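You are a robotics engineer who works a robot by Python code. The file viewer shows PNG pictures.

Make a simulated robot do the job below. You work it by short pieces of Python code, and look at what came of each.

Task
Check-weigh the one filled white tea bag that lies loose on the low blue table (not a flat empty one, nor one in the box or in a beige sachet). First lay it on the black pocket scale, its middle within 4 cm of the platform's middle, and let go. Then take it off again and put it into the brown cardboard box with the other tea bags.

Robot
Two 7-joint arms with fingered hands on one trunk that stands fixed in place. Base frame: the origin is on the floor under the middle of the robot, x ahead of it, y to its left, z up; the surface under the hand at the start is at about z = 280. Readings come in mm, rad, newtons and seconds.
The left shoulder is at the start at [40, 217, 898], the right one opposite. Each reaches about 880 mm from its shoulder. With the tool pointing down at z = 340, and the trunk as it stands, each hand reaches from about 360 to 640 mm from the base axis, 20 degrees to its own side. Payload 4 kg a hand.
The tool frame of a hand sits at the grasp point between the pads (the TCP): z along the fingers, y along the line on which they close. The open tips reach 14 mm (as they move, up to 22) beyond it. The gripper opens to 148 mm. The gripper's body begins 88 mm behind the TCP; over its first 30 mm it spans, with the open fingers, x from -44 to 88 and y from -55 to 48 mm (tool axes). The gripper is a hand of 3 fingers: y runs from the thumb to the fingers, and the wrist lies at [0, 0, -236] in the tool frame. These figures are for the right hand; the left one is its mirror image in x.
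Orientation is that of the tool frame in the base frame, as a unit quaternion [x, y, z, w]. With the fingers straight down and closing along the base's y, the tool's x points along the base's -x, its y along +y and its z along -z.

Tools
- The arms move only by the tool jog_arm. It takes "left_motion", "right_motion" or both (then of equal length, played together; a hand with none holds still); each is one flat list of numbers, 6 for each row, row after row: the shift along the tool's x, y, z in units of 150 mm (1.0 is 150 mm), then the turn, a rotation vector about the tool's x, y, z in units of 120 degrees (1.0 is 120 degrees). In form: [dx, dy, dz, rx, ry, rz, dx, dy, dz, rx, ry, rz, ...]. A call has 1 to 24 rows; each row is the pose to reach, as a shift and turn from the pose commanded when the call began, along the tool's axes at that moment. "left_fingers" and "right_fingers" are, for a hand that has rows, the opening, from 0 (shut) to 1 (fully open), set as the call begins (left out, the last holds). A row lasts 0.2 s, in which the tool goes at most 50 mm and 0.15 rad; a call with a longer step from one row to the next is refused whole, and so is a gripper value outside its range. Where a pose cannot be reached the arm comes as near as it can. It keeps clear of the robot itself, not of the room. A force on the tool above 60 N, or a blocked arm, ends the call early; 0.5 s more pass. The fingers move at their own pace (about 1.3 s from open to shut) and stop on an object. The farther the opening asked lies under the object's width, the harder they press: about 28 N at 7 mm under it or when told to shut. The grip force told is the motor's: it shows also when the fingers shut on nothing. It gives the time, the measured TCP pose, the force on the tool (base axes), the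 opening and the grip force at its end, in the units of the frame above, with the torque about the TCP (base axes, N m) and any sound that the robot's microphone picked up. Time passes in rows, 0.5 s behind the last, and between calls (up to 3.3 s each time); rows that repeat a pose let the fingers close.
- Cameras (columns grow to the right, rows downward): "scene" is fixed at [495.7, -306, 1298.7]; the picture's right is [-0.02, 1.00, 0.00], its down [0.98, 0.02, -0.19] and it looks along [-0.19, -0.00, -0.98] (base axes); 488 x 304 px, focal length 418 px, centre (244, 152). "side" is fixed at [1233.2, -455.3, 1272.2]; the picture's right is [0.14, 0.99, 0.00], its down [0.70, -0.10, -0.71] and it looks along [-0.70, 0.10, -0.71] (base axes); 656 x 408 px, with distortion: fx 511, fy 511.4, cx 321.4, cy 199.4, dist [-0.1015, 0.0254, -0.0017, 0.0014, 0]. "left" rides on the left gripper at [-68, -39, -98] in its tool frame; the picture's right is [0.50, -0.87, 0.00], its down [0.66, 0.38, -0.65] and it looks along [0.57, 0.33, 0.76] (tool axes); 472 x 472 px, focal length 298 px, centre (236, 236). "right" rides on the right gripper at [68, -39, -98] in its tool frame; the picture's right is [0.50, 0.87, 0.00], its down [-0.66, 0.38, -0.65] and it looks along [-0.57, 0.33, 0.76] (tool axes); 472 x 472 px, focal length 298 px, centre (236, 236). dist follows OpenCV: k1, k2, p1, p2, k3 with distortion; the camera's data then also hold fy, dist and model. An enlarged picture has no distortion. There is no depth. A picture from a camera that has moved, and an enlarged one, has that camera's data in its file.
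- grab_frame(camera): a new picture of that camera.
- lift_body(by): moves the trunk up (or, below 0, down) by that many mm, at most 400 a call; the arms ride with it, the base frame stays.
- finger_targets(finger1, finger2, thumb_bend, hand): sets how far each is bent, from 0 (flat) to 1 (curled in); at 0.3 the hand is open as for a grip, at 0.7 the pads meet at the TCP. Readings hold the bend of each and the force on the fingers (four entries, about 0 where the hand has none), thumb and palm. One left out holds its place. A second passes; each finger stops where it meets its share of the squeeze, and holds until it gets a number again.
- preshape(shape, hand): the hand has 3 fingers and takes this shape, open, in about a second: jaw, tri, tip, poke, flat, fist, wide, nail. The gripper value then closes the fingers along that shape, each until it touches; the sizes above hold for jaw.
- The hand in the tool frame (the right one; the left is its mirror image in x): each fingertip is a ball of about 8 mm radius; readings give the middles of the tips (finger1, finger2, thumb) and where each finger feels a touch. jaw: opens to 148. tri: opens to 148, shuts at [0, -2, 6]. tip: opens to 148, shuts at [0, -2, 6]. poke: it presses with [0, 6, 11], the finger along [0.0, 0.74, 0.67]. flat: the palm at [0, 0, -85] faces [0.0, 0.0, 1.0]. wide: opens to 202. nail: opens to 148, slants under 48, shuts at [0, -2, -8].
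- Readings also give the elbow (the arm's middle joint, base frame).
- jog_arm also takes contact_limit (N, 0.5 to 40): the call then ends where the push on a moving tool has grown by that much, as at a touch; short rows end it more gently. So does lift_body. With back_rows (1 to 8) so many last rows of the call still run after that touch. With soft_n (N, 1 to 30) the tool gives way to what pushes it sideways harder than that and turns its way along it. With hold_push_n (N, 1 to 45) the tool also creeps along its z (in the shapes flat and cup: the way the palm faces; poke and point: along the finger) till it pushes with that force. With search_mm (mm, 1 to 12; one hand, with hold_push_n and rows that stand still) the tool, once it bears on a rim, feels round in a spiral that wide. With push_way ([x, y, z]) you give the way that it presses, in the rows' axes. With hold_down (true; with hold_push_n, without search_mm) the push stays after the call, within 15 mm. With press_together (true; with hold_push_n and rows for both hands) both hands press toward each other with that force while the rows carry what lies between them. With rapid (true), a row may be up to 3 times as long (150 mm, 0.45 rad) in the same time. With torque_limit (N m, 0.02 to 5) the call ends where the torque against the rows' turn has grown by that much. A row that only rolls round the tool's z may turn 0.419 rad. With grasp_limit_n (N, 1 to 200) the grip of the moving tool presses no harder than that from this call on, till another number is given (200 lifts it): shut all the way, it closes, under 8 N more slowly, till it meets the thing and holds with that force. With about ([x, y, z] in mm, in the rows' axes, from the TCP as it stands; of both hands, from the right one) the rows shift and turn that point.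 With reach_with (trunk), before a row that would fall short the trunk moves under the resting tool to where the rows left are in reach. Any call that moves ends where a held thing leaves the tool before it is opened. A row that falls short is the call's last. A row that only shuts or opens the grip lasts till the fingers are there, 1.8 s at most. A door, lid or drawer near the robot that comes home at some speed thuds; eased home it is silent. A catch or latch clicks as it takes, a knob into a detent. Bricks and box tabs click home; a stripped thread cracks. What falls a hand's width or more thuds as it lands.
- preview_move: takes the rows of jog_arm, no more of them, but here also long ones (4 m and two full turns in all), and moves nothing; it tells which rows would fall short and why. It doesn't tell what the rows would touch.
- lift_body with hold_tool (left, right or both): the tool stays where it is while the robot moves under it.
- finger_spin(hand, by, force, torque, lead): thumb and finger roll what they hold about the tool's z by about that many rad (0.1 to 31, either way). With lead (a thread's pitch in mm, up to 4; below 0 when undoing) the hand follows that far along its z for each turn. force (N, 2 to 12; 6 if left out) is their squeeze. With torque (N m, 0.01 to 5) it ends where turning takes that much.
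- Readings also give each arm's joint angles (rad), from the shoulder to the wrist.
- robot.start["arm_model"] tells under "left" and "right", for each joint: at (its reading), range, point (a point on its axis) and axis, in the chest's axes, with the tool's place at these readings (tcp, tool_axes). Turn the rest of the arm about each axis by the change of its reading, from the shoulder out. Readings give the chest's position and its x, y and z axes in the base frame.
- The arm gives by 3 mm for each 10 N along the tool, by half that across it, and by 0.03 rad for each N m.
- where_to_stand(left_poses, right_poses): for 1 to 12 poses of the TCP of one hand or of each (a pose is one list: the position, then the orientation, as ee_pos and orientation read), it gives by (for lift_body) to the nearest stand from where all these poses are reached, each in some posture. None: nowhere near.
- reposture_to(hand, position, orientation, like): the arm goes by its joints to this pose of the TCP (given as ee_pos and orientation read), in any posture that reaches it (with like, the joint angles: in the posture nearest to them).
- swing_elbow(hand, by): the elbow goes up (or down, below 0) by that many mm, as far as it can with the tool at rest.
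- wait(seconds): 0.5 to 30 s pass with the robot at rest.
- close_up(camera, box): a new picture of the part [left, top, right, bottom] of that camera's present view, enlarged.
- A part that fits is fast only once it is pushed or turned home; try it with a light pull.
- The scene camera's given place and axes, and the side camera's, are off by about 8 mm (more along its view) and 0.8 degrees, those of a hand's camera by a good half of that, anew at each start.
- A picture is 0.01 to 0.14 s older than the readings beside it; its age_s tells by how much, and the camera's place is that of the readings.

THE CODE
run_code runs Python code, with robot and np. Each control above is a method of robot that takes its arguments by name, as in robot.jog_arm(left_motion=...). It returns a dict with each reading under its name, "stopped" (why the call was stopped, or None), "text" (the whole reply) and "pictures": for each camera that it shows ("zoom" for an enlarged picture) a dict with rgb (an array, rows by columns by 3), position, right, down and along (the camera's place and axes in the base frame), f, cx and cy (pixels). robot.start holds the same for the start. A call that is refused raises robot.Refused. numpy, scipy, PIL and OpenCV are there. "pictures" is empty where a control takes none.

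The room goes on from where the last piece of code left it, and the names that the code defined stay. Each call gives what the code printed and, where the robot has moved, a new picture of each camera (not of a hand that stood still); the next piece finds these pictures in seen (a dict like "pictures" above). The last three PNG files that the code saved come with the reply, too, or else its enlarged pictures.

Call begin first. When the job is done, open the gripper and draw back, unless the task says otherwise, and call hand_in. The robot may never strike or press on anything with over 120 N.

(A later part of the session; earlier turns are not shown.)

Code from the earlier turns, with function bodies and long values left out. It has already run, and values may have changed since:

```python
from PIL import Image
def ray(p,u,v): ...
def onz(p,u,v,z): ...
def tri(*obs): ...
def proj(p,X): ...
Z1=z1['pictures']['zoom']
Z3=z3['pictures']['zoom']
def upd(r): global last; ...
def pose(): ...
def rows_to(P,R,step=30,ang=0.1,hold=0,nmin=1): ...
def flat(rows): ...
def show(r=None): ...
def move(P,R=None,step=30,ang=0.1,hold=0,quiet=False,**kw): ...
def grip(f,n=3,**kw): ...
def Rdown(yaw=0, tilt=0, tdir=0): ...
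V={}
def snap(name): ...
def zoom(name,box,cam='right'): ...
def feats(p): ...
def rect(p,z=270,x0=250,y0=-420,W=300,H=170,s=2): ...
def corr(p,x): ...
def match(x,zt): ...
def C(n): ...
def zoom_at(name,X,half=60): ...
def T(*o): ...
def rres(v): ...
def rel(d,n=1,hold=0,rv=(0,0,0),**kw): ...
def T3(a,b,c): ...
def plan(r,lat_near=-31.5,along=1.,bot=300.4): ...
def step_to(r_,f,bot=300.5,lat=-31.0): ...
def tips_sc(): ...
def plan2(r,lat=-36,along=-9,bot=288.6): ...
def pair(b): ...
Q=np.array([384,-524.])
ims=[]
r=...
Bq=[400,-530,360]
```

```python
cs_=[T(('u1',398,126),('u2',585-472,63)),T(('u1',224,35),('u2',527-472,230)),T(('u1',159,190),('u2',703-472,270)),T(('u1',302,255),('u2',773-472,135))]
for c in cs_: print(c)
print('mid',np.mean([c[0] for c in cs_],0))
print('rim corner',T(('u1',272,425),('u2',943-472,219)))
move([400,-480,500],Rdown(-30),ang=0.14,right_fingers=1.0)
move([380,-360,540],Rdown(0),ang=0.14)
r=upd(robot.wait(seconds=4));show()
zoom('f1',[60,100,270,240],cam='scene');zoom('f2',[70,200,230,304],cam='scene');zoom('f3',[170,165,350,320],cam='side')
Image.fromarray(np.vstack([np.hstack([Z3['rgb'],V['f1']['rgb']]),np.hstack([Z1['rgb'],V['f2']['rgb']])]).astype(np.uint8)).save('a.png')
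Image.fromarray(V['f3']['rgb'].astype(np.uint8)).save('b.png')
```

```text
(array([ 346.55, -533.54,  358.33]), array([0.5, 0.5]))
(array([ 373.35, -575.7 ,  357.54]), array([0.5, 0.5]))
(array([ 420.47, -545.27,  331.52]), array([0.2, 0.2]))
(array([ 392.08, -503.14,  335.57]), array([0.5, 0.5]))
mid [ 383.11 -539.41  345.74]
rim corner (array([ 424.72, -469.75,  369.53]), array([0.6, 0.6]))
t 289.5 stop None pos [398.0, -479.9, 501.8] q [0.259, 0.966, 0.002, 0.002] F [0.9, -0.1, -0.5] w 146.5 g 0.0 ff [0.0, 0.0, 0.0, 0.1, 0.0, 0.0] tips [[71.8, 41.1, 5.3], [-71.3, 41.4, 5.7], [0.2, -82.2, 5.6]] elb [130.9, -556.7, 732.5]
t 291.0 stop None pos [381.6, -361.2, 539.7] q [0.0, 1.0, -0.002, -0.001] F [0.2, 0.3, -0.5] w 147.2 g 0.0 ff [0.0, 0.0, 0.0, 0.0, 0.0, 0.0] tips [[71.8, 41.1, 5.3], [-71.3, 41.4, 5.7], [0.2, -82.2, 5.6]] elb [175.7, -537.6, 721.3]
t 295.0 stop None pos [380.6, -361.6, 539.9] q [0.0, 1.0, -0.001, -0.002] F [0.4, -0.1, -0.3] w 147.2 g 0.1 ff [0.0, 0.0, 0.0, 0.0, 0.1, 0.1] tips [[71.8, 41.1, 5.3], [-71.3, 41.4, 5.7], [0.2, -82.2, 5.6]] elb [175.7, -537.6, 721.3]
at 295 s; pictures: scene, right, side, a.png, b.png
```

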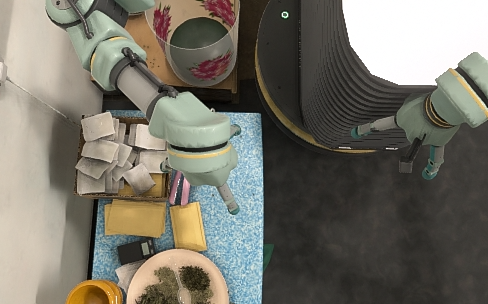

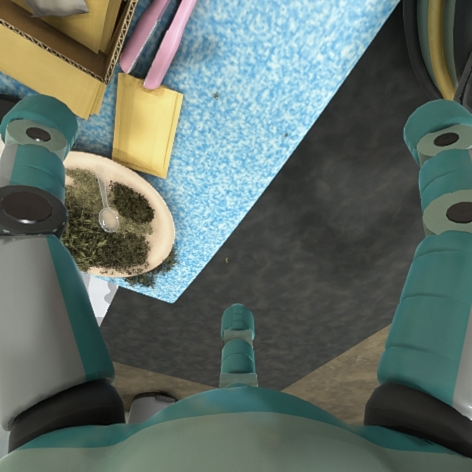

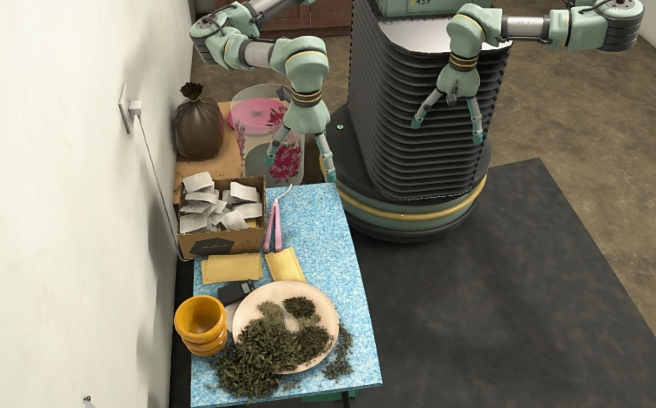

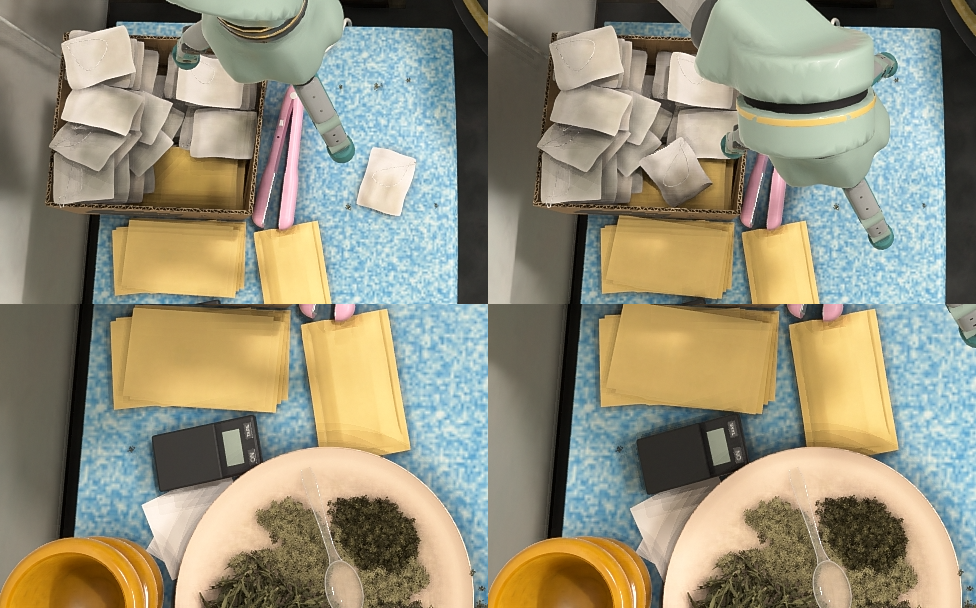

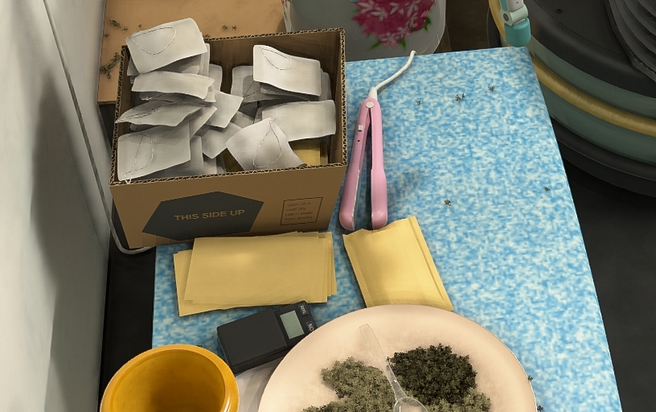

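Request:
hand_in()

```text
Handed in.
```

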